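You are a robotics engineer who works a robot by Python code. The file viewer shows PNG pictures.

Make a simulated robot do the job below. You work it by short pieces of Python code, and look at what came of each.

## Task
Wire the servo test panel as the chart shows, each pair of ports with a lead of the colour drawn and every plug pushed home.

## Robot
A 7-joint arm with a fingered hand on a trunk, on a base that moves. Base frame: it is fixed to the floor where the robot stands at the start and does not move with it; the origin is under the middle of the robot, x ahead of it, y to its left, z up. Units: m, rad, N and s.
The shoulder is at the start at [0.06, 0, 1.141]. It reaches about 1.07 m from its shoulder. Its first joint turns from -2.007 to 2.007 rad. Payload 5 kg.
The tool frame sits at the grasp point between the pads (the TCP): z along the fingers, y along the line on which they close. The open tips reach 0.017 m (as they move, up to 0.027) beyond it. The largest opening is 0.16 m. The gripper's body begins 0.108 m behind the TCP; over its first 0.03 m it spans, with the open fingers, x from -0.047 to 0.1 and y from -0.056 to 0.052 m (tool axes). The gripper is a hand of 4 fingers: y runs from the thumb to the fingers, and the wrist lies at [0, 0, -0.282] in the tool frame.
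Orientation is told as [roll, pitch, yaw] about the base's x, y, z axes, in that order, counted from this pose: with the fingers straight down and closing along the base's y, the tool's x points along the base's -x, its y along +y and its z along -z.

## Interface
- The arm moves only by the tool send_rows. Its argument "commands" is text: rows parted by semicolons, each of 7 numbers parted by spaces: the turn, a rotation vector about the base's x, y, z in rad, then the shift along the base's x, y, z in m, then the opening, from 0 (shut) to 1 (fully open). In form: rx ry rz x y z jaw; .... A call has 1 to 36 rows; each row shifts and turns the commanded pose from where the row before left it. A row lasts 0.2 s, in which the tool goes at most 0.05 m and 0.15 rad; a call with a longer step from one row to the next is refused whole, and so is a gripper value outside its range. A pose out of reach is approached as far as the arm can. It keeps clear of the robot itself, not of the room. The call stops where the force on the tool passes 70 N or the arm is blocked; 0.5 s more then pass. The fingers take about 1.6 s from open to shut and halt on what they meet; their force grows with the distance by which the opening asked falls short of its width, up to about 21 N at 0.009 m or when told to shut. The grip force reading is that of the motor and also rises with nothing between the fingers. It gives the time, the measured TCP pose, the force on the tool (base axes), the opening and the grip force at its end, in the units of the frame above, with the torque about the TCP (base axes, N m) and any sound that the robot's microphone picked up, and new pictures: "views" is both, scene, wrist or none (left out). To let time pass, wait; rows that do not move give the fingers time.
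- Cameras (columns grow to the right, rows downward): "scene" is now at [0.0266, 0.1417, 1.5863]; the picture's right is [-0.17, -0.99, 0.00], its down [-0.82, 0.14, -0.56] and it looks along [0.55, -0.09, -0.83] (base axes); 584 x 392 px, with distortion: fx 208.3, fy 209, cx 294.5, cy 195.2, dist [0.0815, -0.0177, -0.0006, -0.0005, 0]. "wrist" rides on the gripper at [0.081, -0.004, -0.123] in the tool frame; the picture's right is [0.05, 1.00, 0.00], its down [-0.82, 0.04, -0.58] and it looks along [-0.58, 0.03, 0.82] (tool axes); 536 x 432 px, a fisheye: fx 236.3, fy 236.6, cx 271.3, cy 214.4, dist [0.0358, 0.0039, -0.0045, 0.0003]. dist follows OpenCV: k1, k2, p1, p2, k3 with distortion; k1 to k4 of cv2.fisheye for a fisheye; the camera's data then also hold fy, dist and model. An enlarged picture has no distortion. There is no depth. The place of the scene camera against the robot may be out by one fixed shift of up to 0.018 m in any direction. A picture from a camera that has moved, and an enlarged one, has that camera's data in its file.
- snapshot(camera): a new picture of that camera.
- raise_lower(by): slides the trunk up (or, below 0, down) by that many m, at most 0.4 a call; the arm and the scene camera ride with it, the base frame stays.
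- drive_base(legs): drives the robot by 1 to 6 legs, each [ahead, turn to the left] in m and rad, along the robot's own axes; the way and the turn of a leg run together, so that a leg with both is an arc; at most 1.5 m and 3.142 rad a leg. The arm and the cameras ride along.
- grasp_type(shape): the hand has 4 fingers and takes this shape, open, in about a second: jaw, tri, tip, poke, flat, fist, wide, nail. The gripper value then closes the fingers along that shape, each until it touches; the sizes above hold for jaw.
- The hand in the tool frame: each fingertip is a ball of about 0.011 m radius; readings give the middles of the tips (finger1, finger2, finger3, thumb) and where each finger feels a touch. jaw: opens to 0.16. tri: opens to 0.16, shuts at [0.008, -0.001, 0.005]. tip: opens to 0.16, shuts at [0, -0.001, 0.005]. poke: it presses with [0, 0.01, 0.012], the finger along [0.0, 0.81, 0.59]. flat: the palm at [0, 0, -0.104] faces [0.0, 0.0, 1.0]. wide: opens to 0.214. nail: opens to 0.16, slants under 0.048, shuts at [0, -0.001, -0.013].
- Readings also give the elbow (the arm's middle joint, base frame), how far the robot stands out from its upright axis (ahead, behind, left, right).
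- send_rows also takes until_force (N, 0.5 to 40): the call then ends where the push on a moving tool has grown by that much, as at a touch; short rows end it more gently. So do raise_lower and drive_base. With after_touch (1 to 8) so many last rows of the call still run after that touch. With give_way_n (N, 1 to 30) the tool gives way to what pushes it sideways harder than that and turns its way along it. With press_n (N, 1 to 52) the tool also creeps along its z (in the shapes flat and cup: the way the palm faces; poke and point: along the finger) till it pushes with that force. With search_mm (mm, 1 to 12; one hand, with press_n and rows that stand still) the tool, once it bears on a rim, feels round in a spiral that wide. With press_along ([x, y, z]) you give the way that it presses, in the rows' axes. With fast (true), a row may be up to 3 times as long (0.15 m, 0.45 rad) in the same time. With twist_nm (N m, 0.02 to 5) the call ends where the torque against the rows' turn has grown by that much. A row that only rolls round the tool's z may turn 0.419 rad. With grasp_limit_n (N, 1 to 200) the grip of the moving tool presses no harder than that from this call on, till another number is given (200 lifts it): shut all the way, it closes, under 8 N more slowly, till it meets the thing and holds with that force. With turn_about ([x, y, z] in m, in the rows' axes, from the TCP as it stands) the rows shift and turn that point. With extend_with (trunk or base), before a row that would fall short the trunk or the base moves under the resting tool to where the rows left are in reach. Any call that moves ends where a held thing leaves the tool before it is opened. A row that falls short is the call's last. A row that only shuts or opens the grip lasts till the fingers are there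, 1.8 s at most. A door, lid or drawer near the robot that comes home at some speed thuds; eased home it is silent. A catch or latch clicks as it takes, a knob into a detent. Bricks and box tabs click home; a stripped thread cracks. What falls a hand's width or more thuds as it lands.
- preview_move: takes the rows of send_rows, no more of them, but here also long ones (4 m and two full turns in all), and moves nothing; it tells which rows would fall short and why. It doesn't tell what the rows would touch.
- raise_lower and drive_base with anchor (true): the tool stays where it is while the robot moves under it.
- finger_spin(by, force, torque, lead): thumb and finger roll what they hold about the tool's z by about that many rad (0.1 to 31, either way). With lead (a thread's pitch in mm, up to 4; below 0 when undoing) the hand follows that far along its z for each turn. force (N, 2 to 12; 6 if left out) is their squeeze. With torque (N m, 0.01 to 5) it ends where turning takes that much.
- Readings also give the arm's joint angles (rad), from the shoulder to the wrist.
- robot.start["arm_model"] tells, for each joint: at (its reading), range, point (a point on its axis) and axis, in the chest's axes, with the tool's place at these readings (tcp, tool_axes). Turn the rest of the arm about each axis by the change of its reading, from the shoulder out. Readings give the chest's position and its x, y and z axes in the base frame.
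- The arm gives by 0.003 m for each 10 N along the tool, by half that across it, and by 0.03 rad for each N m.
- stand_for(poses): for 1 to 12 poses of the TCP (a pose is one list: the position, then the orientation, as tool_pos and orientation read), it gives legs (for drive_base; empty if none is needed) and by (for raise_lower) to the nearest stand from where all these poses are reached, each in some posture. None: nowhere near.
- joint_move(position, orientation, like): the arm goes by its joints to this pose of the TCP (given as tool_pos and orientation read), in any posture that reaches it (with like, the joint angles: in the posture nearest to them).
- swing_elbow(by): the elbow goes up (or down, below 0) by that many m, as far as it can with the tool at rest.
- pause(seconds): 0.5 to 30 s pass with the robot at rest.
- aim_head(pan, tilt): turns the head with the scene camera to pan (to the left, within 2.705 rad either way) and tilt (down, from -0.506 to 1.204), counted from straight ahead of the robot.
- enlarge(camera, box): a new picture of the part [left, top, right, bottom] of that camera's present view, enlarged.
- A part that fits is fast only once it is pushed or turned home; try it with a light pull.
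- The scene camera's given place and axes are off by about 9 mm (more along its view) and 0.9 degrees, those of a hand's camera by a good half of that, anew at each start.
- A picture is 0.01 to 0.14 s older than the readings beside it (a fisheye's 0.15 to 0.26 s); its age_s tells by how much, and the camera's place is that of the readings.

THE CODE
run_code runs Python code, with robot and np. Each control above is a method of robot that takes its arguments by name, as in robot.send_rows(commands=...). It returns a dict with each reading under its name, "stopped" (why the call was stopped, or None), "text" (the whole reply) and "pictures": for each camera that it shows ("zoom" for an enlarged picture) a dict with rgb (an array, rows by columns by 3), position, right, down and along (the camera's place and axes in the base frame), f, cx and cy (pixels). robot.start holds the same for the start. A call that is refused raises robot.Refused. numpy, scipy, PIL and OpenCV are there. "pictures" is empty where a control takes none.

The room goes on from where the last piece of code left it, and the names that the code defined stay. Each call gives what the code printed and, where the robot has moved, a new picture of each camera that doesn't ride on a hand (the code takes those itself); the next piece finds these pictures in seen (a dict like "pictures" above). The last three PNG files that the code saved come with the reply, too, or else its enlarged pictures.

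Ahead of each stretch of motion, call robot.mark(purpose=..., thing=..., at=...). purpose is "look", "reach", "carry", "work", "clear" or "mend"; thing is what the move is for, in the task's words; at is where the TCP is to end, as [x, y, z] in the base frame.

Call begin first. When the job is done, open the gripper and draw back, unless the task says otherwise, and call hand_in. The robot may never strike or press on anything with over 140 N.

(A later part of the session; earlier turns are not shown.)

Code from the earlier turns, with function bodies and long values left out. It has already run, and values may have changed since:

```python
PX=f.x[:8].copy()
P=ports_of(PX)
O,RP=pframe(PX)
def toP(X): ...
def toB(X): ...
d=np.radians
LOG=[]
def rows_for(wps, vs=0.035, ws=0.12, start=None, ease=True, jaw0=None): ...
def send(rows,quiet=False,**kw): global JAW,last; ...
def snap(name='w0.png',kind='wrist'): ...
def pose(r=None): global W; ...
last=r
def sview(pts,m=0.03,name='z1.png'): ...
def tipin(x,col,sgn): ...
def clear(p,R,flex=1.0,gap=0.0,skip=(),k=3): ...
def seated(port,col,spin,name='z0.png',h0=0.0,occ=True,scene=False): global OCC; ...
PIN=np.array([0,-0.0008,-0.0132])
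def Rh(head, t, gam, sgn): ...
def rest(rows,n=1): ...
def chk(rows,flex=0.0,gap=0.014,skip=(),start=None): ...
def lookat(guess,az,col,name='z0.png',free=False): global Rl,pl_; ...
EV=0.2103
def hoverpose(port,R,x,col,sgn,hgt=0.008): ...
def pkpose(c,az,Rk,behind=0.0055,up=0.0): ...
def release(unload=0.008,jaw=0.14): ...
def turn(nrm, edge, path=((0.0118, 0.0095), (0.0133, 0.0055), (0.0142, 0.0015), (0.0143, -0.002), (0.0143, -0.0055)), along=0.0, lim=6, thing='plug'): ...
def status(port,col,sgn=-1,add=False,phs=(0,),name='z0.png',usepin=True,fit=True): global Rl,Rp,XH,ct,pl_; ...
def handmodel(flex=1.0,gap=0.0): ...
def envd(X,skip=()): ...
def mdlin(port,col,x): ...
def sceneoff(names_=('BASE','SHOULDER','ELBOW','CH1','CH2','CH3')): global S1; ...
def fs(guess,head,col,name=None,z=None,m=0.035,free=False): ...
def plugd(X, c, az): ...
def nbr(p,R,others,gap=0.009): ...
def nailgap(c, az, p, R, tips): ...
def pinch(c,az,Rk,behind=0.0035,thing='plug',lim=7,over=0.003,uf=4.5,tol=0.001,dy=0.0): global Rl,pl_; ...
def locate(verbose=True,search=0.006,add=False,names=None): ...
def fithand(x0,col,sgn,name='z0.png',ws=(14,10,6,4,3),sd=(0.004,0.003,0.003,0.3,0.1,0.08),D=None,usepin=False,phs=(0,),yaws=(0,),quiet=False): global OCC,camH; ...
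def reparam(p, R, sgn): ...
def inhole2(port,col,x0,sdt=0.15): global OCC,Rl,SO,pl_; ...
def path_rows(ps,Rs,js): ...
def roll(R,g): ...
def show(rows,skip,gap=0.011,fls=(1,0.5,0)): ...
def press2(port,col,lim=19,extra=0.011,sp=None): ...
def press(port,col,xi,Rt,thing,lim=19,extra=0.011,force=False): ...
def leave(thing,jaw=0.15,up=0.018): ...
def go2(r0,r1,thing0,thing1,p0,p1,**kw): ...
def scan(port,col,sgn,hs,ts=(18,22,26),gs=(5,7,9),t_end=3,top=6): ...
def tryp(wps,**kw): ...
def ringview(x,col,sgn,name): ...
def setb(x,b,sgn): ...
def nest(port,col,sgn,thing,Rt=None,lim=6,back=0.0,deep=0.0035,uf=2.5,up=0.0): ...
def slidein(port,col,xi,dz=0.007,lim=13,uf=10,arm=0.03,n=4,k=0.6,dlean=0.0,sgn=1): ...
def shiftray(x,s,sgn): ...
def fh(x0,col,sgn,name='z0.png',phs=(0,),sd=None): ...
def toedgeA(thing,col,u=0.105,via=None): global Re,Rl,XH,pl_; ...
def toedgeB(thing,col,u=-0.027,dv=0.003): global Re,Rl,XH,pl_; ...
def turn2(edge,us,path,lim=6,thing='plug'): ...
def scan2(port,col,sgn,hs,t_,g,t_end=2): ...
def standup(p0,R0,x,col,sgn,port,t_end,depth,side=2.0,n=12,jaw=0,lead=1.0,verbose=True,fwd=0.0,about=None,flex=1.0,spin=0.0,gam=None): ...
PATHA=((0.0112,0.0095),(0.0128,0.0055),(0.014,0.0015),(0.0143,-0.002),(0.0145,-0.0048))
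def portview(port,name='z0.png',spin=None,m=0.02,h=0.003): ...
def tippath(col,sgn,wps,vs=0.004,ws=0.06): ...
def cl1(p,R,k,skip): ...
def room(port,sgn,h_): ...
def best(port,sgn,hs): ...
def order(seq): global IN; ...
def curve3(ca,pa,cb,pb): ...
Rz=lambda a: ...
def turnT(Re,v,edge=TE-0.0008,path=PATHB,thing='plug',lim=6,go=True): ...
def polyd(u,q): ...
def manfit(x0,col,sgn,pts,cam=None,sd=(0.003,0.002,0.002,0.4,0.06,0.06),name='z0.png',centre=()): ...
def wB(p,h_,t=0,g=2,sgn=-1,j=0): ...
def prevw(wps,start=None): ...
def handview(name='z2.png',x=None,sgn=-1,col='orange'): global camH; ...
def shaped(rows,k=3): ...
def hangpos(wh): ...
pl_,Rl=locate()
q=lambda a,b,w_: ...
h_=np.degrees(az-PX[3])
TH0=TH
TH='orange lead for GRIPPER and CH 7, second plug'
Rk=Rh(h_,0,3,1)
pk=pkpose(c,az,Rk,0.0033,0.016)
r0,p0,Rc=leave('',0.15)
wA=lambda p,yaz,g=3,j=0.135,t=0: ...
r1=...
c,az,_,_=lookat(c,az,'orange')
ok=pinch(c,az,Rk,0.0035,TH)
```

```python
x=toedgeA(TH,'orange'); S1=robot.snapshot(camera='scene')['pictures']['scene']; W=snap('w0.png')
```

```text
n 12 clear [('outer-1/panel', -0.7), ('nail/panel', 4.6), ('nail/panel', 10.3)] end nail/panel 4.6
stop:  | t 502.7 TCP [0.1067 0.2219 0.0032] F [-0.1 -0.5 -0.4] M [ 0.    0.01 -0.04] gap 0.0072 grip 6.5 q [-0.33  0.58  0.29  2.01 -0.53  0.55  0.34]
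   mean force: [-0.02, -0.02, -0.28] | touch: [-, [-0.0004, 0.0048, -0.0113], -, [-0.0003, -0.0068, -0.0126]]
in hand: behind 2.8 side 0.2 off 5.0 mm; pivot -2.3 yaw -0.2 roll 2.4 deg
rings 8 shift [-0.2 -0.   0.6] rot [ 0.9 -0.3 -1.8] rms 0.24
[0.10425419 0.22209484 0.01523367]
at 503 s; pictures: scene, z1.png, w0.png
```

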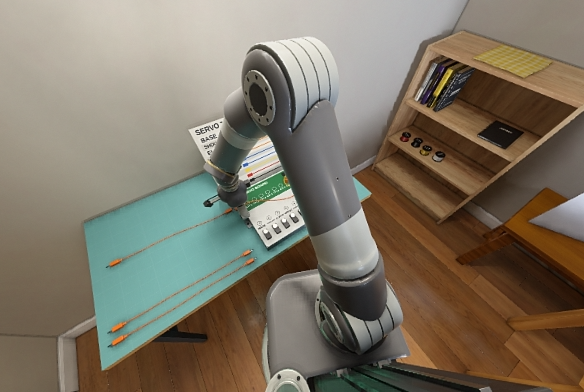

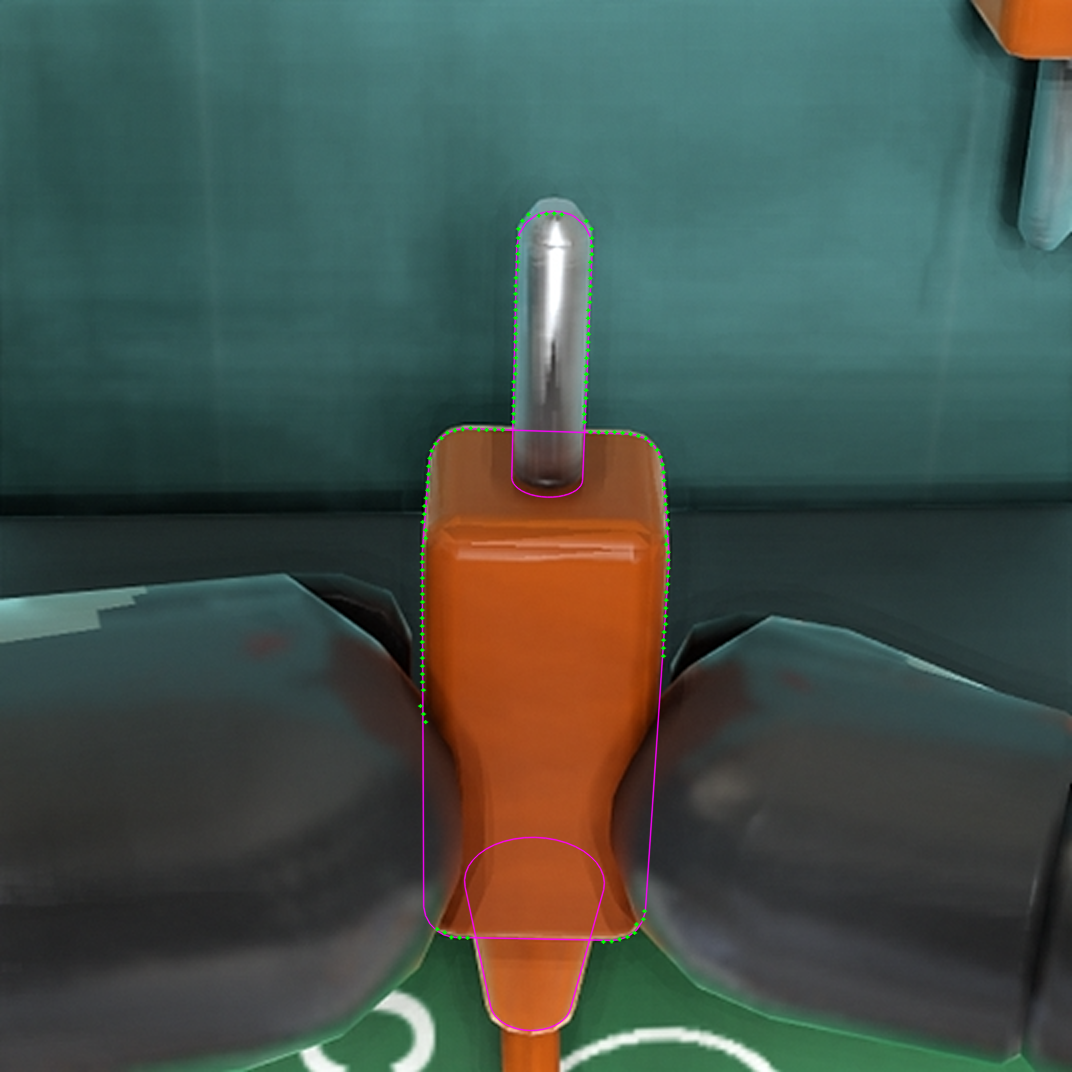

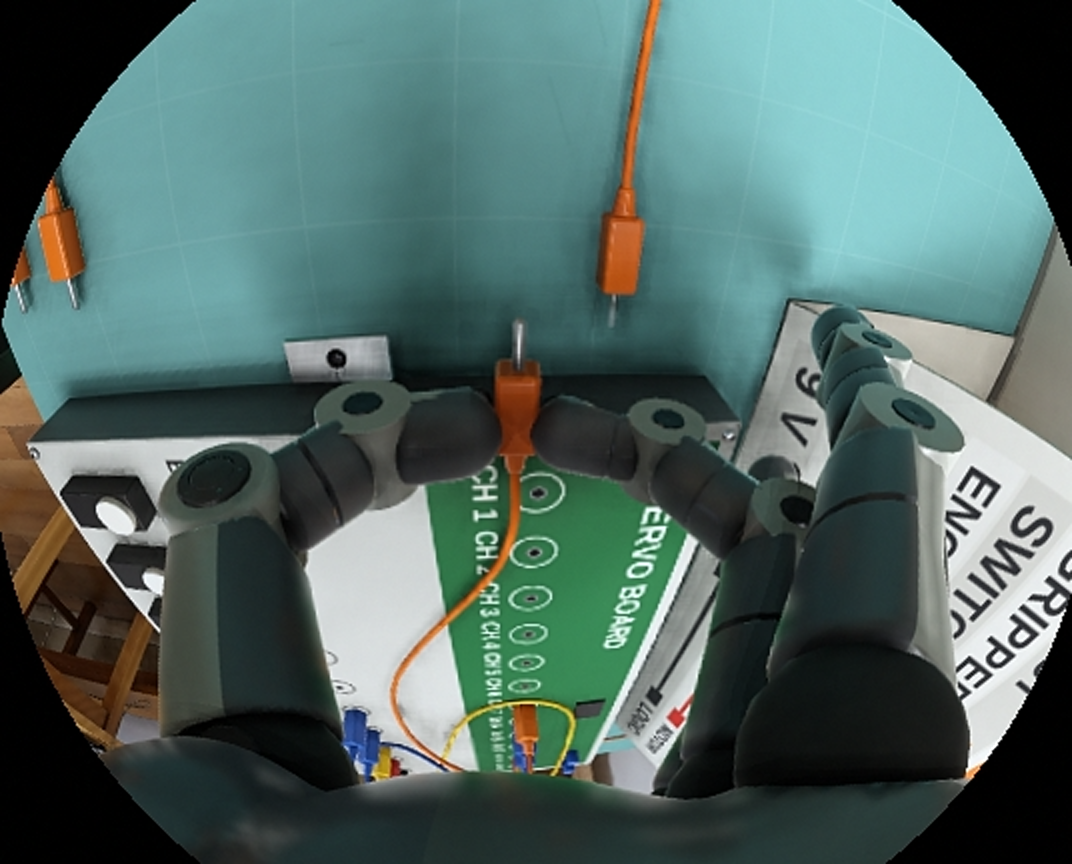

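```python
turn(90,EV,path=PATHA,along=toP(pl_+Rl@PIN)[0]-0.105,thing=TH)
x=fh([0.003,0,0.005,d(45),0,d(2)],'orange',1,phs=(-8,0,8)); pl_,Rl=locate(); print(toP(pl_+Rl@PIN))
```

```text
n 7 clear [('thumb/panel', -0.8), ('outer-1/panel', -0.2), ('thumb/panel', 0.4)] end outer-1/panel -0.2
stop:  | t 504.7 TCP [ 0.1071  0.2243 -0.0174] F [-1.3  1.7 -0.1] M [-0.03  0.04 -0.02] gap 0.005 grip 2.5 q [-0.36  0.62  0.26  2.   -0.54  0.51  0.38]
   mean force: [0.04, 1.57, 0.59] | touch: [-, [0.0003, 0.005, -0.012], -, [-0.0002, -0.0067, -0.0124]]
in hand: behind 4.7 side -0.1 off 5.7 mm; pivot 51.1 yaw 3.7 roll 1.7 deg
rings 6 shift [ 0.8 -0.6  0. ] rot [ 1.5 -0.1 -0.8] rms 0.35
[ 0.10506595  0.22528664 -0.0046584 ]
at 505 s; pictures: scene, z0.png
```

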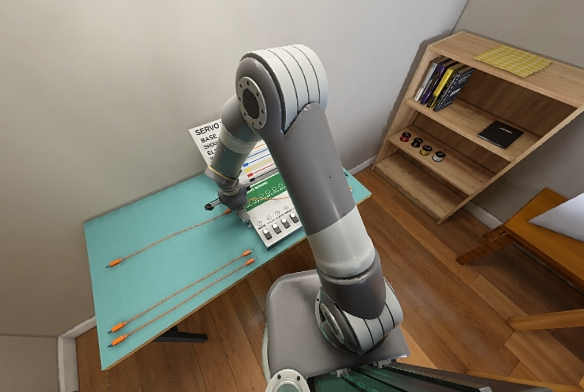

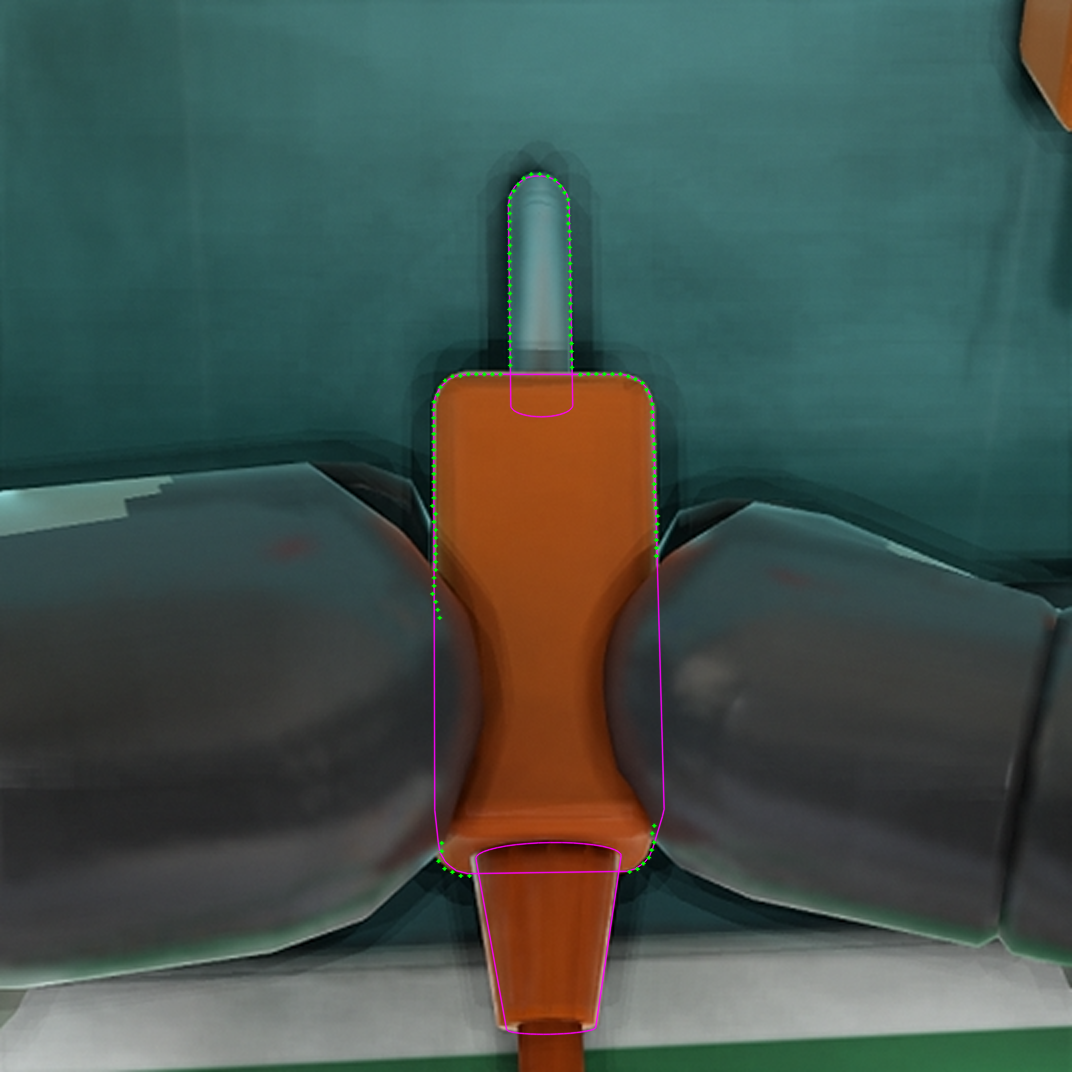

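```python
XH=x; r=robot.pause(seconds=0.5); print(r['text'][:700])
for r in LOG[-4:]: print(r['finger_gap'],r['grasp_force'],r['fingertips'])
scan('GRIPPER','orange',1,(105,115,125,130,135,140),ts=(18,22,26),gs=(7,9,11))
```

```text
time_s: 505.4
tool_pos: [0.6653, 0.0721, 0.8396]
orientation: [0.125, -0.003, -1.305]
contact_force: [-0.4, 1.4, 0.6]
mean force: [-0.46, 1.12, 0.64]
moment: [-0.04, 0.01, -0.04]
finger_gap: 0.005
grasp_force: 2.6
shape: nail
fingertips: [[0.0292, 0.1102, -0.0029], [0.0004, 0.0117, -0.0118], [-0.0297, 0.1086, -0.0041], [-0.0006, -0.0177, -0.0141]]
touch: [-, [0.0008, 0.0046, -0.0119], -, [0.0004, -0.0077, -0.0112]]
joint angles: [-0.361, 0.623, 0.264, 2.002, -0.543, 0.51, 0.38]
elbow: [0.437, -0.0764, 1.4322]
trunk travel left (down, up): [-0.751, 0.239]
robot x, y, heading: [0.1254, -0.1274, -0.156]
stands out: [0.626, 0.302, 0.375, 0.345]
chest position: [0.1301, -0.1269, 1.1419]
chest axe
0.0221 0.0 [[0.0297, 0.1249, -0.0153], [-0.0004, 0.0203, -0.0121], [-0.0304, 0.1245, -0.0151], [-0.0006, -0.0228, -0.0137]]
0.0075 7.1 [[0.0299, 0.1065, -0.0004], [-0.0008, 0.0123, -0.0124], [-0.0299, 0.1061, -0.0013], [0.0002, -0.0183, -0.0138]]
0.0072 6.5 [[0.0304, 0.0988, 0.003], [-0.0008, 0.0123, -0.0124], [-0.0301, 0.094, 0.0048], [0.0002, -0.0183, -0.0138]]
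0.005 2.5 [[0.0294, 0.1084, -0.0024], [0.0004, 0.0117, -0.0118], [-0.0303, 0.1085, -0.002], [-0.0006, -0.0177, -0.0141]]
(130, 18, 9, [('thumb/parts', 7.8), ('thumb/SWITCH', 8.4)])
(125, 18, 9, [('thumb/parts', 7.8), ('outer+1/panel', 8.7)])
(130, 22, 9, [('outer+1/panel', 7.4), ('thumb/parts', 7.7)])
(125, 22, 9, [('outer+1/panel', 7.4), ('thumb/parts', 8.3)])
(125, 22, 11, [('thumb/parts', 6.6), ('outer+1/panel', 10.8)])
(135, 22, 9, [('thumb/parts', 6.4), ('outer+1/panel', 7.4)])
at 505 s; pictures: scene
```

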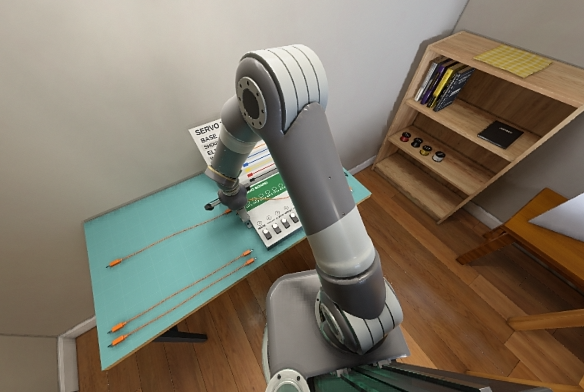

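```python
for i,r in enumerate(LOG):
    if r['time_s']>150 and 0.3<r['grasp_force']<12:
        p=toP(np.array(r['tool_pos'])); print(i,r['time_s'],(p*1000).round(0),'yaw %.0f'%np.degrees(r['orientation'][2]),'gap',r['finger_gap'],'F',r['grasp_force'],'sp',r['fingertips'][0][1],'f',r['fingertips'][1][1:],'t',r['fingertips'][3][1:])
```

```text
62 155.0 [  -5. -193.   26.] yaw -118 gap 0.0047 F 8.1 sp 0.0941 f [0.012, -0.0115] t [-0.0158, -0.0143]
63 156.6 [  -6. -193.   18.] yaw -118 gap 0.0047 F 7.0 sp 0.0941 f [0.012, -0.0115] t [-0.0158, -0.0143]
64 158.4 [   1. -185.   18.] yaw -119 gap 0.0048 F 7.3 sp 0.0941 f [0.012, -0.0115] t [-0.0158, -0.0143]
67 165.2 [   1. -185.   14.] yaw -113 gap 0.0087 F 10.2 sp 0.1172 f [0.012, -0.0124] t [-0.0175, -0.014]
72 173.9 [ 202. -139.  -13.] yaw -167 gap 0.0075 F 7.0 sp 0.1098 f [0.0134, -0.0121] t [-0.0181, -0.014]
73 178.7 [ 108. -193.   15.] yaw -108 gap 0.0074 F 6.6 sp 0.094 f [0.0134, -0.0121] t [-0.0181, -0.014]
74 180.6 [ 109. -194.    8.] yaw -108 gap 0.0075 F 5.6 sp 0.094 f [0.0134, -0.0121] t [-0.0175, -0.0139]
75 182.8 [ 116. -182.    8.] yaw -108 gap 0.0047 F 4.8 sp 0.0993 f [0.0115, -0.0117] t [-0.0161, -0.0132]
87 207.7 [ -9. 308. -34.] yaw -41 gap 0.0087 F 4.2 sp 0.1091 f [0.0126, -0.0127] t [-0.0178, -0.0138]
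93 217.3 [ 19. 272. -38.] yaw -38 gap 0.015 F 1.1 sp 0.1149 f [0.0169, -0.0115] t [-0.0202, -0.0147]
94 218.7 [ 22. 273. -39.] yaw -38 gap 0.0097 F 7.2 sp 0.1051 f [0.0134, -0.0126] t [-0.0173, -0.0146]
95 223.6 [-31. 219.   7.] yaw 105 gap 0.0085 F 7.3 sp 0.0941 f [0.0136, -0.0122] t [-0.0173, -0.0146]
96 225.5 [-31. 226. -13.] yaw 105 gap 0.0081 F 5.7 sp 0.1052 f [0.0136, -0.0122] t [-0.0156, -0.0156]
97 226.5 [-32. 228.  -2.] yaw 105 gap 0.0068 F 3.1 sp 0.104 f [0.0135, -0.0121] t [-0.0156, -0.0156]
98 233.8 [ 113. -116.   26.] yaw 67 gap 0.0046 F 7.0 sp 0.0955 f [0.0135, -0.0121] t [-0.0147, -0.0139]
99 238.7 [ 114. -108.   27.] yaw -79 gap 0.0046 F 7.1 sp 0.0955 f [0.0135, -0.0121] t [-0.0147, -0.0139]
100 240.5 [ 114. -112.   14.] yaw -79 gap 0.0047 F 7.0 sp 0.0955 f [0.0135, -0.0121] t [-0.0147, -0.0139]
101 243.2 [ 113. -120.   13.] yaw -82 gap 0.0046 F 3.4 sp 0.0982 f [0.0135, -0.0121] t [-0.0147, -0.0139]
108 259.8 [ 33. 128.  -2.] yaw -120 gap 0.0073 F 7.1 sp 0.1069 f [0.013, -0.0122] t [-0.0176, -0.0141]
109 262.2 [105. 221.   2.] yaw -75 gap 0.0073 F 7.1 sp 0.0986 f [0.013, -0.0122] t [-0.0176, -0.0141]
110 263.8 [107. 226. -18.] yaw -75 gap 0.0071 F 6.1 sp 0.0986 f [0.0127, -0.0119] t [-0.0172, -0.0143]
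111 269.3 [   6. -112.   29.] yaw -36 gap 0.0041 F 6.9 sp 0.095 f [0.0115, -0.0111] t [-0.0171, -0.0136]
112 274.0 [  11. -112.   28.] yaw -36 gap 0.0041 F 7.3 sp 0.095 f [0.0112, -0.0121] t [-0.0171, -0.0136]
113 275.9 [  10. -112.   16.] yaw -36 gap 0.0049 F 5.1 sp 0.0983 f [0.0117, -0.0115] t [-0.0171, -0.0136]
114 278.9 [ -4. -98.  18.] yaw -35 gap 0.0049 F 4.9 sp 0.0991 f [0.0121, -0.0107] t [-0.0171, -0.0136]
121 294.8 [ 53. 264. -37.] yaw -76 gap 0.0091 F 6.5 sp 0.1072 f [0.0132, -0.0132] t [-0.0178, -0.0151]
122 300.9 [-33. 218.   4.] yaw 105 gap 0.0091 F 7.2 sp 0.0952 f [0.0132, -0.0132] t [-0.0178, -0.0151]
123 302.7 [-29. 228. -15.] yaw 105 gap 0.0079 F 6.2 sp 0.0952 f [0.0118, -0.0129] t [-0.0166, -0.0151]
124 306.2 [ 50. -45. 177.] yaw 88 gap 0.0057 F 6.6 sp 0.0952 f [0.0121, -0.0118] t [-0.016, -0.0138]
125 309.4 [107. -93.  29.] yaw 83 gap 0.0056 F 6.9 sp 0.0952 f [0.0121, -0.0118] t [-0.016, -0.0138]
126 311.2 [109. -92.  17.] yaw 83 gap 0.0047 F 4.7 sp 0.0992 f [0.0121, -0.0118] t [-0.016, -0.0138]
127 314.3 [115. -74.  16.] yaw 81 gap 0.0049 F 5.3 sp 0.0992 f [0.0121, -0.0118] t [-0.016, -0.0138]
128 315.8 [112. -89.  23.] yaw 83 gap 0.0048 F 5.8 sp 0.0941 f [0.0121, -0.0118] t [-0.016, -0.0138]
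129 317.6 [110. -91.  17.] yaw 83 gap 0.005 F 4.6 sp 0.0987 f [0.0121, -0.0118] t [-0.016, -0.0138]
130 320.9 [114. -76.  14.] yaw 81 gap 0.005 F 2.6 sp 0.1079 f [0.0121, -0.0118] t [-0.0175, -0.0134]
137 338.8 [ 22. 123.  -2.] yaw -97 gap 0.0081 F 6.9 sp 0.1057 f [0.0125, -0.0118] t [-0.0185, -0.0144]
138 341.4 [107. 219.   3.] yaw -75 gap 0.0077 F 6.9 sp 0.0938 f [0.0125, -0.0118] t [-0.0185, -0.0144]
139 343.0 [109. 225. -15.] yaw -75 gap 0.0071 F 5.5 sp 0.0938 f [0.0112, -0.0126] t [-0.0169, -0.0145]
140 348.7 [  8. -31.  29.] yaw -53 gap 0.0054 F 6.8 sp 0.0938 f [0.0121, -0.0129] t [-0.016, -0.0144]
141 350.9 [  5. -33.  17.] yaw -53 gap 0.0051 F 5.2 sp 0.099 f [0.0121, -0.0129] t [-0.016, -0.0144]
142 353.7 [  0. -15.  17.] yaw -51 gap 0.0051 F 4.9 sp 0.099 f [0.0126, -0.0113] t [-0.016, -0.0144]
149 369.4 [ -9. 304. -38.] yaw -24 gap 0.0092 F 7.5 sp 0.1074 f [0.0142, -0.0119] t [-0.0179, -0.0151]
150 374.1 [-28. 219.   3.] yaw 105 gap 0.0088 F 7.1 sp 0.0955 f [0.0142, -0.0119] t [-0.0185, -0.014]
151 375.9 [-31. 228. -17.] yaw 105 gap 0.0071 F 6.3 sp 0.0955 f [0.0127, -0.0134] t [-0.0162, -0.0151]
152 381.2 [108. -57.  33.] yaw 73 gap 0.006 F 7.1 sp 0.0955 f [0.0127, -0.0134] t [-0.0161, -0.0137]
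153 383.3 [109. -55.  16.] yaw 73 gap 0.0057 F 5.2 sp 0.0988 f [0.0123, -0.0116] t [-0.0161, -0.0137]
154 386.3 [117. -43.  15.] yaw 62 gap 0.0052 F 3.2 sp 0.1096 f [0.0123, -0.0116] t [-0.0161, -0.0137]
161 403.2 [ 37. 107.  -1.] yaw -72 gap 0.0077 F 7.2 sp 0.1066 f [0.0125, -0.0119] t [-0.0187, -0.0153]
162 405.9 [107. 222.   3.] yaw -75 gap 0.0076 F 7.0 sp 0.0944 f [0.0125, -0.0119] t [-0.0171, -0.0143]
163 407.8 [108. 225. -17.] yaw -75 gap 0.0057 F 6.4 sp 0.0944 f [0.0124, -0.0123] t [-0.0162, -0.0141]
164 413.5 [  9. -72.  34.] yaw -39 gap 0.0042 F 7.1 sp 0.0949 f [0.0103, -0.0123] t [-0.0162, -0.0141]
165 415.9 [  6. -70.  24.] yaw -39 gap 0.0042 F 7.3 sp 0.0949 f [0.0103, -0.0123] t [-0.0162, -0.0141]
166 417.6 [  7. -70.  19.] yaw -39 gap 0.0043 F 4.8 sp 0.0992 f [0.0103, -0.0123] t [-0.0174, -0.0139]
167 420.5 [ -3. -56.  19.] yaw -37 gap 0.0042 F 5.2 sp 0.0992 f [0.0123, -0.0122] t [-0.016, -0.0153]
176 442.7 [-115. -272.  -39.] yaw -158 gap 0.0086 F 7.2 sp 0.1036 f [0.0132, -0.0122] t [-0.0187, -0.0144]
177 445.6 [-151. -276.  -52.] yaw -163 gap 0.0079 F 5.7 sp 0.0951 f [0.0125, -0.0131] t [-0.0167, -0.015]
178 446.8 [-149. -275.  -58.] yaw -163 gap 0.0064 F 6.1 sp 0.0951 f [0.0117, -0.0123] t [-0.0167, -0.015]
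179 449.7 [-319. -279.  136.] yaw -163 gap 0.0051 F 8.1 sp 0.0951 f [0.0117, -0.0123] t [-0.0165, -0.0143]
180 454.1 [ -86. -266.  439.] yaw -83 gap 0.005 F 7.9 sp 0.0951 f [0.0117, -0.0123] t [-0.0165, -0.0143]
181 463.6 [ 61. 192. 405.] yaw 67 gap 0.005 F 7.4 sp 0.0951 f [0.0117, -0.0123] t [-0.0165, -0.0143]
182 473.4 [109. -29.  34.] yaw 85 gap 0.005 F 8.3 sp 0.0951 f [0.0117, -0.0123] t [-0.0165, -0.0143]
183 476.4 [108. -27.  22.] yaw 85 gap 0.0042 F 6.9 sp 0.0951 f [0.0121, -0.011] t [-0.0165, -0.0143]
184 478.5 [109. -28.  15.] yaw 85 gap 0.0053 F 4.5 sp 0.098 f [0.0116, -0.0118] t [-0.017, -0.0147]
185 482.5 [114. -10.  14.] yaw 77 gap 0.0049 F 4.3 sp 0.0991 f [0.0123, -0.0105] t [-0.0173, -0.014]
192 500.2 [ 30. 142.  -2.] yaw -91 gap 0.0075 F 7.1 sp 0.1065 f [0.0123, -0.0124] t [-0.0183, -0.0138]
193 502.7 [107. 222.   3.] yaw -75 gap 0.0072 F 6.5 sp 0.0988 f [0.0123, -0.0124] t [-0.0183, -0.0138]
194 504.7 [107. 224. -17.] yaw -75 gap 0.005 F 2.5 sp 0.1084 f [0.0117, -0.0118] t [-0.0177, -0.0141]
at 505 s; pictures: none, as the robot has not moved
```

```python
pp=toP(pl_+Rl@PIN); pc,Rc=pose(); off=pc-pl_
Rt=Rh(128,20,9,1); ph=hoverpose('GRIPPER',Rt,XH,'orange',1,0.016)
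w0=[(pc+RP@[-0.001,0.003,0.002],Rc,0),(pc+RP@[-0.003,0.005,0.022],Rc,0),(pc+RP@[-0.01,-0.005,0.05],Rh(93,2,8,1),0)]
rows=rest(rows_for(w0,vs=0.012),2); chk(rows,flex=1,gap=0,start=(pl_,Rl))
robot.mark(purpose='carry',thing=TH,at=list(ph)); send(rows,grasp_limit_n=5); x=fh(XH,'orange',1,phs=(-8,0)); print(last['fingertips'])
```

```text
n 9 clear [('outer-1/panel', -0.1), ('outer-1/panel', 1.5), ('outer-1/panel', 5.6)] end nail/panel 31.3
stop:  | t 507.6 TCP [0.0977 0.2203 0.0313] F [-0.8  0.2 -0.4] M [ 0.03 -0.03  0.02] gap 0.0048 grip 4.3 q [-0.34  0.5   0.3   2.04 -0.55  0.61  0.29]
   mean force: [0.07, 0.26, -0.18] | touch: [-, [0.0002, 0.005, -0.012], -, [-0.0004, -0.0065, -0.0126]]
in hand: behind 4.5 side -0.1 off 5.6 mm; pivot 46.2 yaw 3.3 roll 2.6 deg
[[0.0307, 0.1071, -0.0024], [0.0004, 0.0117, -0.0118], [-0.0295, 0.1067, -0.0019], [-0.0006, -0.0177, -0.0141]]
at 508 s; pictures: scene, z0.png
```

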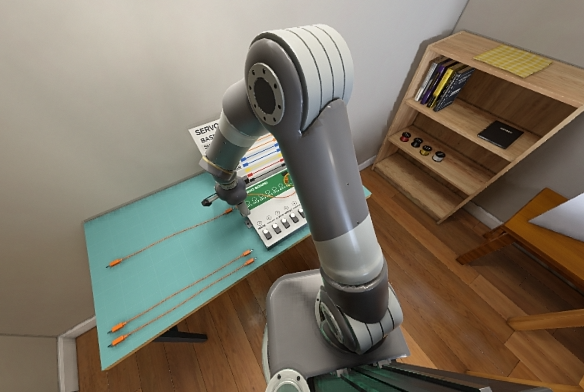

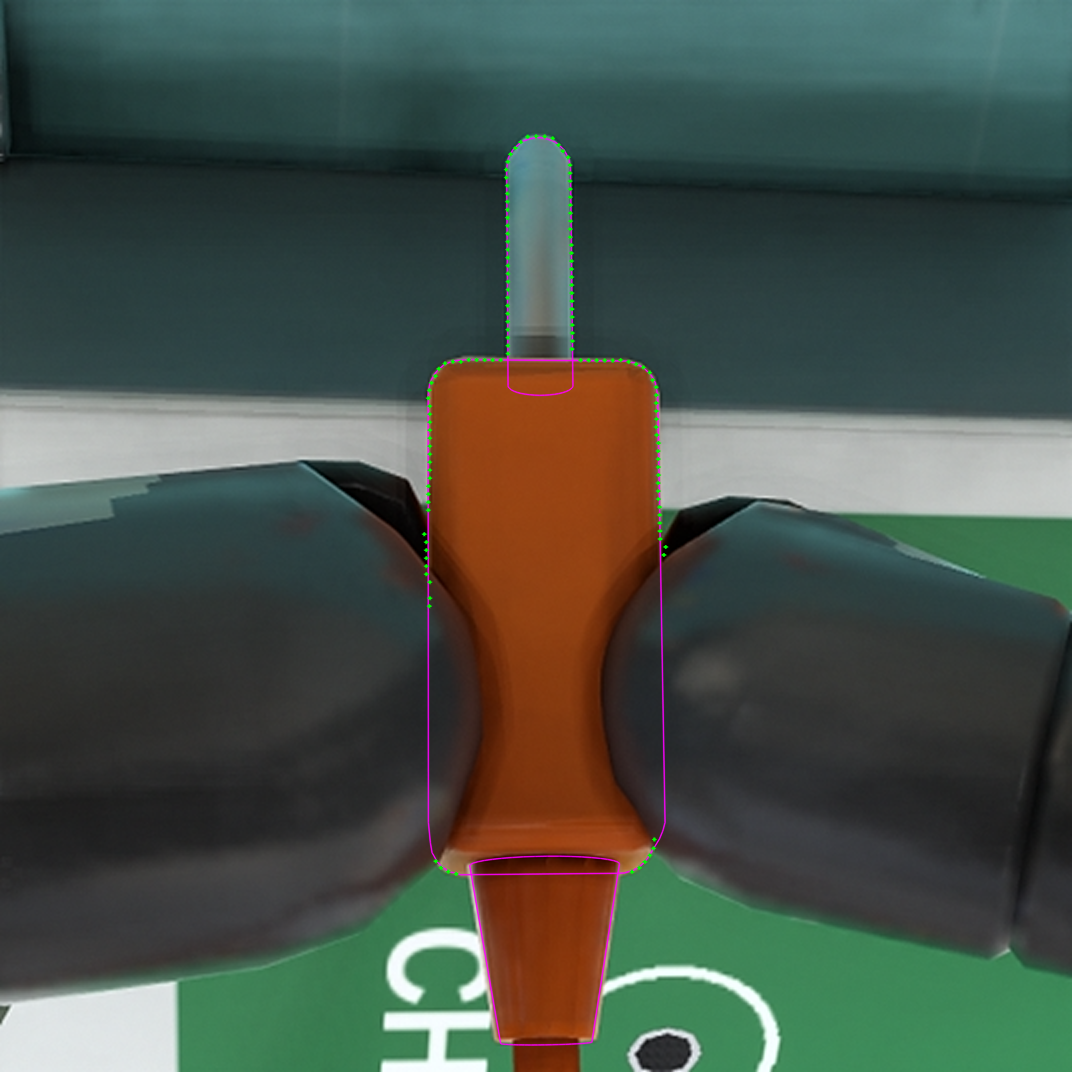

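```python
XH=x; Rt=Rh(128,22,9,1); ph=hoverpose('GRIPPER',Rt,XH,'orange',1,0.016)
wa_=lambda p,h_,t=0,g=8:wB(p,h_,t,g,1)
w=[wa_([0.078,0.175,0.09],100,4),wa_([0.055,0.09,0.155],110,8),wa_([0.035,-0.005,0.19],118,12),wa_([0.02,-0.085,0.168],124,16),wa_([0.012,-0.045,0.12],128,20,9),wa_([0.008,0.003,0.075],128,22,9),(ph,Rt,0)]
rows=tryp(w,vs=0.03); chk(rows,flex=1,gap=0)
send(rows,grasp_limit_n=5); XH=fh(XH,'orange',1,name='z2.png'); status('GRIPPER','orange',1,fit=False); portview('GRIPPER',m=0.03); W=snap('w0.png')
```

```text
22 every row is in reach

n 22 clear [('nail/SWITCH', 12.2), ('nail/SWITCH', 13.7), ('nail/SWITCH', 27.0)] end nail/SWITCH 12.2
stop:  | t 512.5 TCP [0.0057 0.0099 0.0341] F [ 0.4  0.6 -0.5] M [-0.05  0.05  0.02] gap 0.0044 grip 5.1 q [-0.62  0.32 -0.47  2.48 -0.76 -0.04 -0.06]
   mean force: [-0.1, -0.3, 0.18] | touch: [-, [0.0, 0.005, -0.0117], -, [0.0002, -0.0075, -0.0132]]
in hand: behind 4.9 side -0.1 off 5.6 mm; pivot 50.1 yaw 3.4 roll 2.3 deg
rings 12 shift [ 0.2 -0.8 -1. ] rot [-0.2 -0.1 -1.8] rms 0.24
tip centre - hole (mm) [ 0.6  -2.77 15.5 ] axis [-0.115  0.306 -0.945] off vertical 19.1 [('nail/SWITCH', 11.5), ('thumb/SWITCH', 13.7), ('thumb/parts', 19.7)]
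at 513 s; pictures: scene, z2.png, z0.png, w0.png
```

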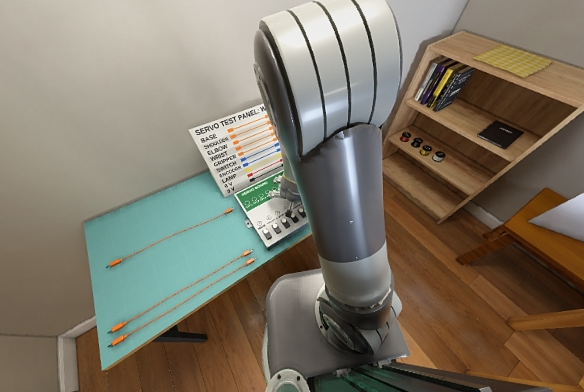

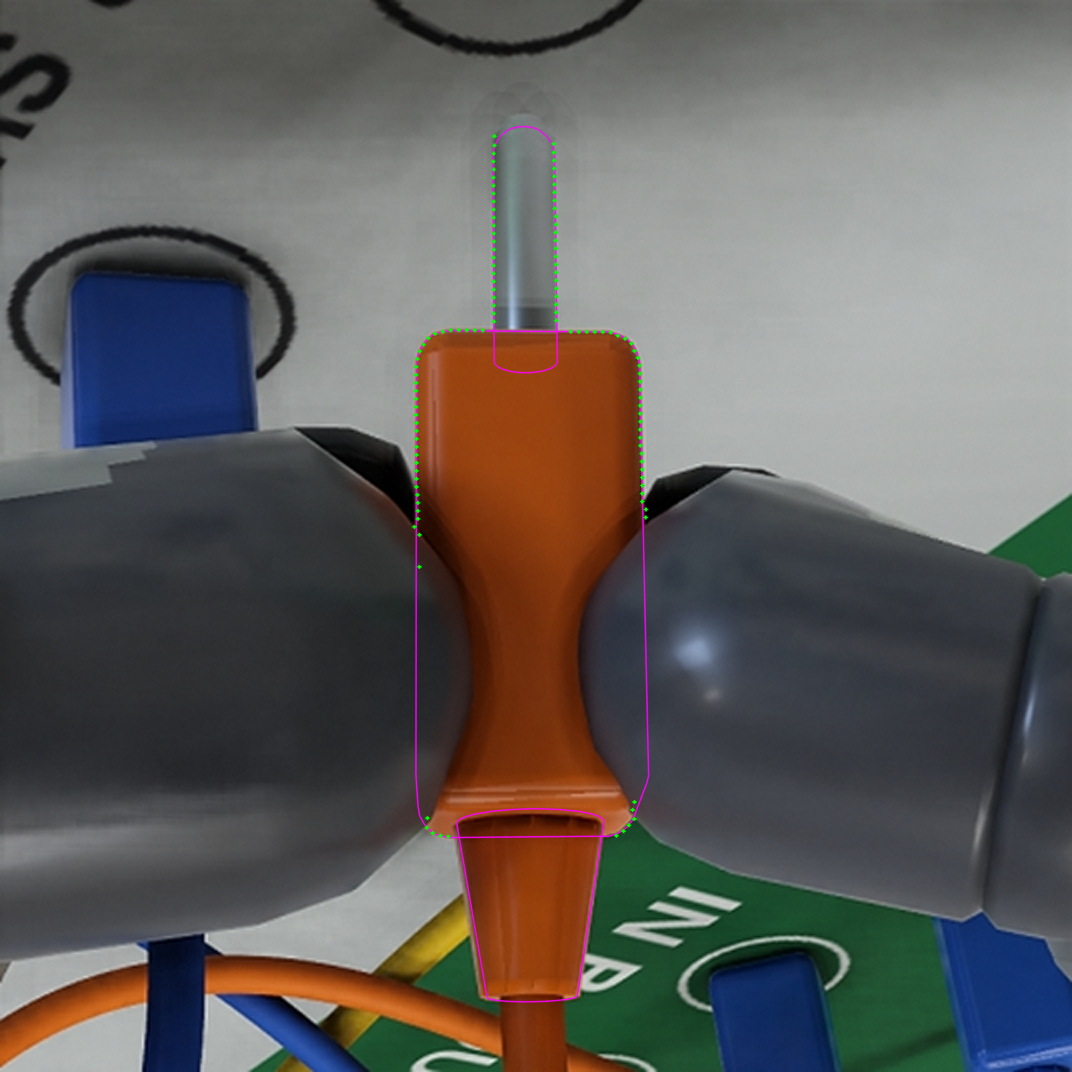

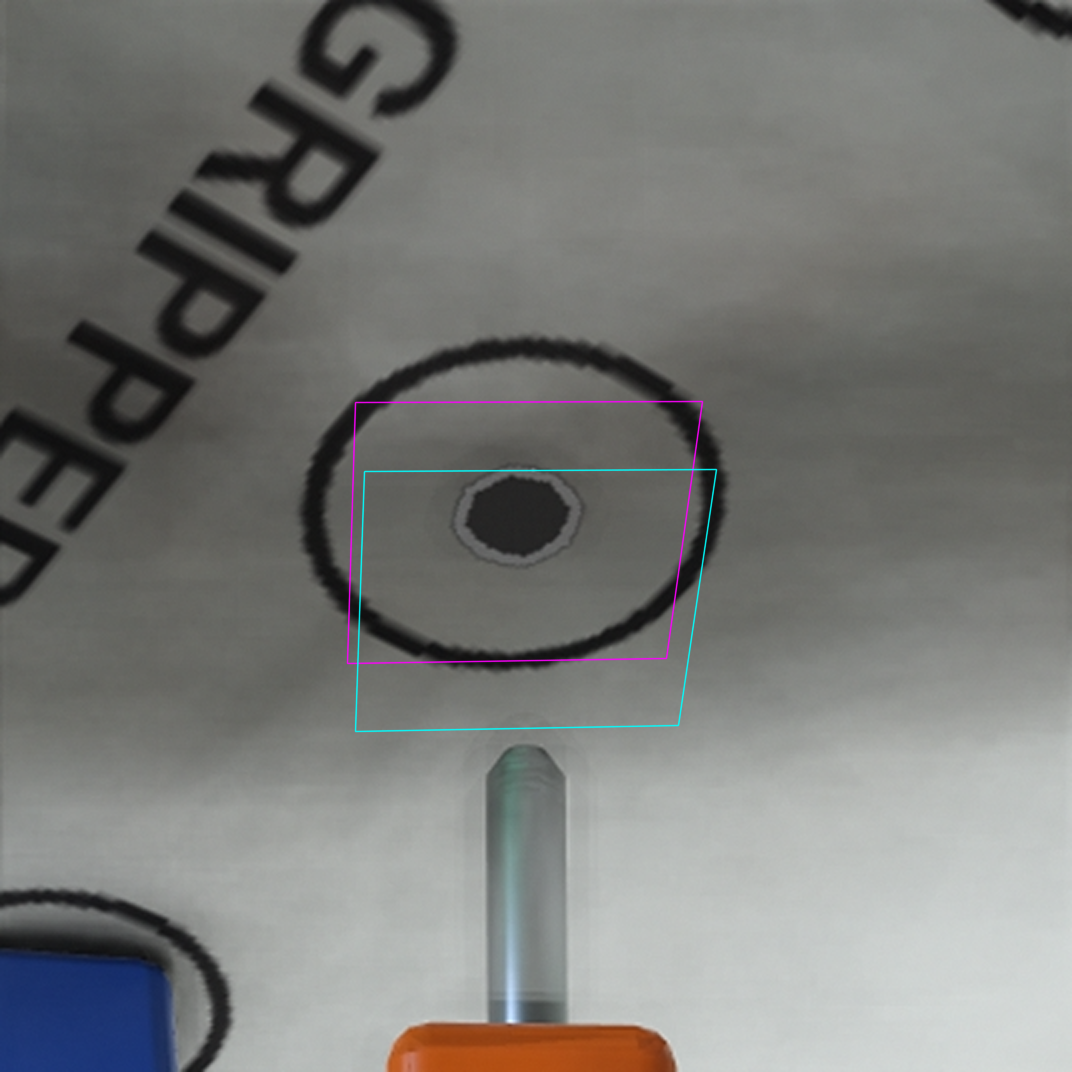

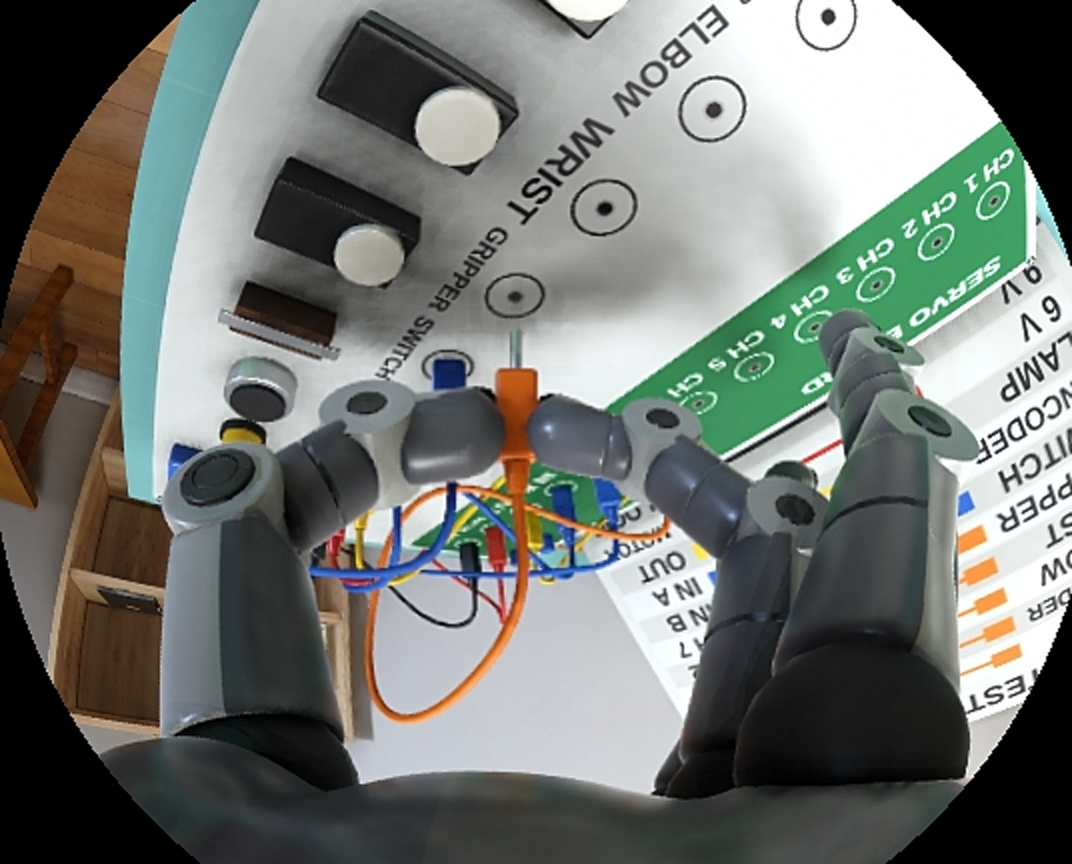

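```python
pts=[(1,523,114),(1,494,160),(1,555,160),(1,494,290),(1,557,290),(0,450,330),(0,470,330),(0,580,331),(0,605,332),(0,416,380),(0,416,440),(0,416,500),(0,640,380),(0,642,440),(0,644,500),(0,445,836),(0,612,836),(2,457,850),(2,601,850),(2,475,980),(2,583,980),(2,490,1000),(2,570,1000)]
for p0_ in (44,50):
    x0=XH.copy(); x0[3]=d(p0_); x=manfit(x0,'orange',1,pts,name='z0.png'); print(((pl_+Rl@tipin(x,'orange',1)[0]-P['GRIPPER'])@RP*1000).round(2))
```

```text
in hand: behind 4.5 side -0.1 off 5.2 mm; pivot 47.2 yaw 3.2 roll 2.7 deg [ 0.4 -0.3 -0.5 -0.  -0.1 -0.2 -0.2  0.  -0.3 -0.1 -0.2 -0.3 -0.6 -0.1
  0.4 -0.2  0.9  1.   1.3  3.   2.5 -1.4 -0.8 -0.2  0.  -0.2  0.1 -0.1
  0.1]
[-0.46 -1.42 16.34]
in hand: behind 4.5 side -0.1 off 5.2 mm; pivot 47.2 yaw 3.2 roll 2.7 deg [ 0.4 -0.3 -0.5 -0.  -0.1 -0.2 -0.2  0.  -0.3 -0.1 -0.2 -0.3 -0.6 -0.1
  0.4 -0.2  0.9  1.   1.3  3.   2.5 -1.4 -0.8 -0.2  0.  -0.2 -0.1 -0.1
  0.1]
[-0.46 -1.42 16.34]
at 513 s; pictures: z0.png
```

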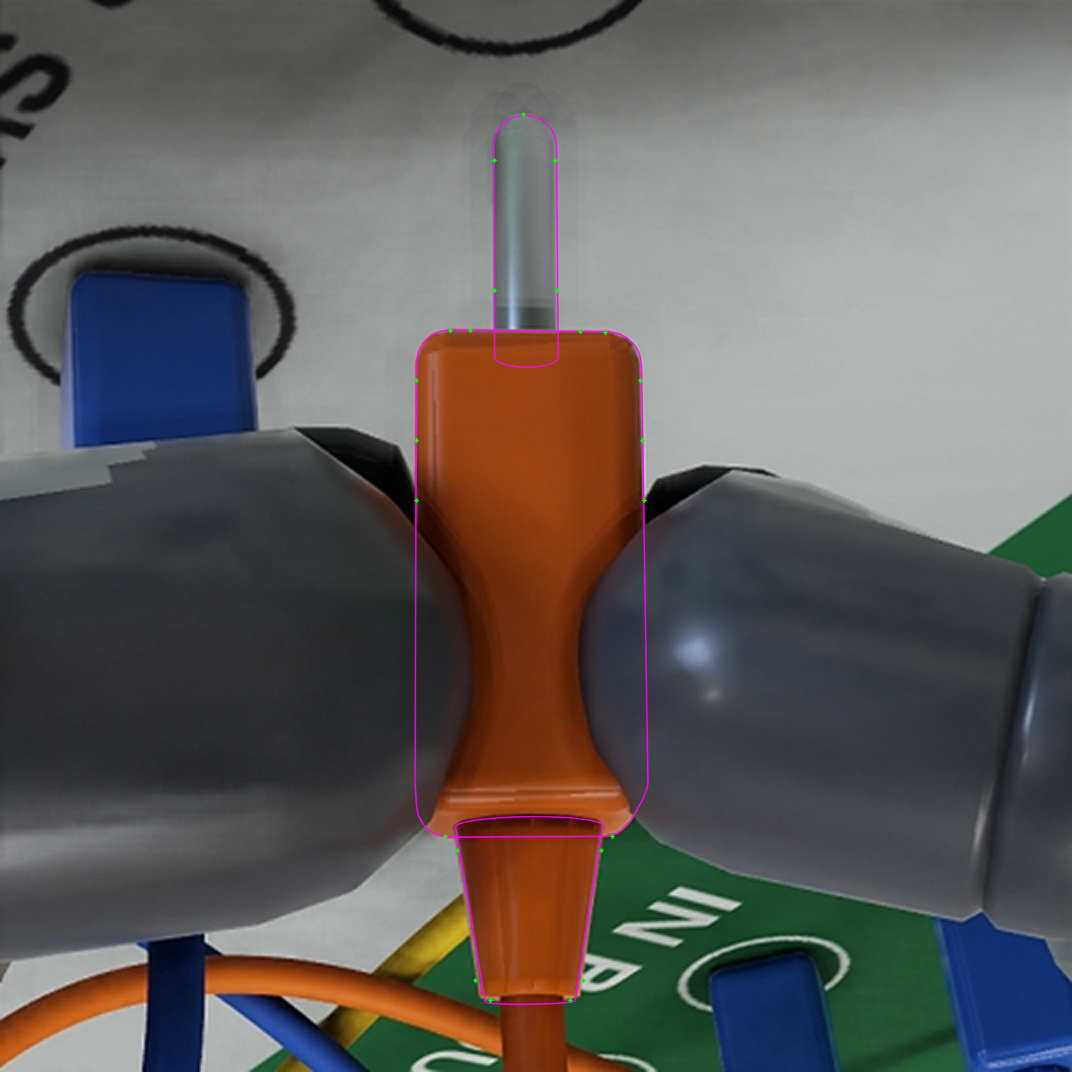

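```python
XH=x; status('GRIPPER','orange',1,fit=False); nest('GRIPPER','orange',1,TH,lim=5)
```

```text
rings 12 shift [ 0.2 -0.8 -1. ] rot [-0.2 -0.2 -1.8] rms 0.24
tip centre - hole (mm) [-0.46 -1.42 16.33] axis [-0.142  0.345 -0.928] off vertical 21.9 [('nail/SWITCH', 11.5), ('thumb/SWITCH', 13.7), ('thumb/parts', 19.7)]
stop: stopped in row 10: the force on the tool changed by as much as was ask | t 515.0 TCP [0.0081 0.0113 0.0178] F [-0.2  0.1  0.5] M [ 0.01 -0.    0.  ] gap 0.0048 grip 4.3 q [-0.68  0.39 -0.53  2.48 -0.71 -0.12 -0.06]
   touch: [-, [-0.0002, 0.0049, -0.011], -, [0.0001, -0.007, -0.0131]]
rings 12 shift [ 0.5 -1.  -0.5] rot [ 1.  -0.9 -0.9] rms 0.26
tip centre - hole (mm) [ 1.08 -1.37 -0.93] axis [-0.143  0.344 -0.928] off vertical 21.9 [('thumb/parts', 5.9), ('outer+1/panel', 6.4), ('thumb/SWITCH', 7.0)]
at 515 s; pictures: scene, z0.png
```

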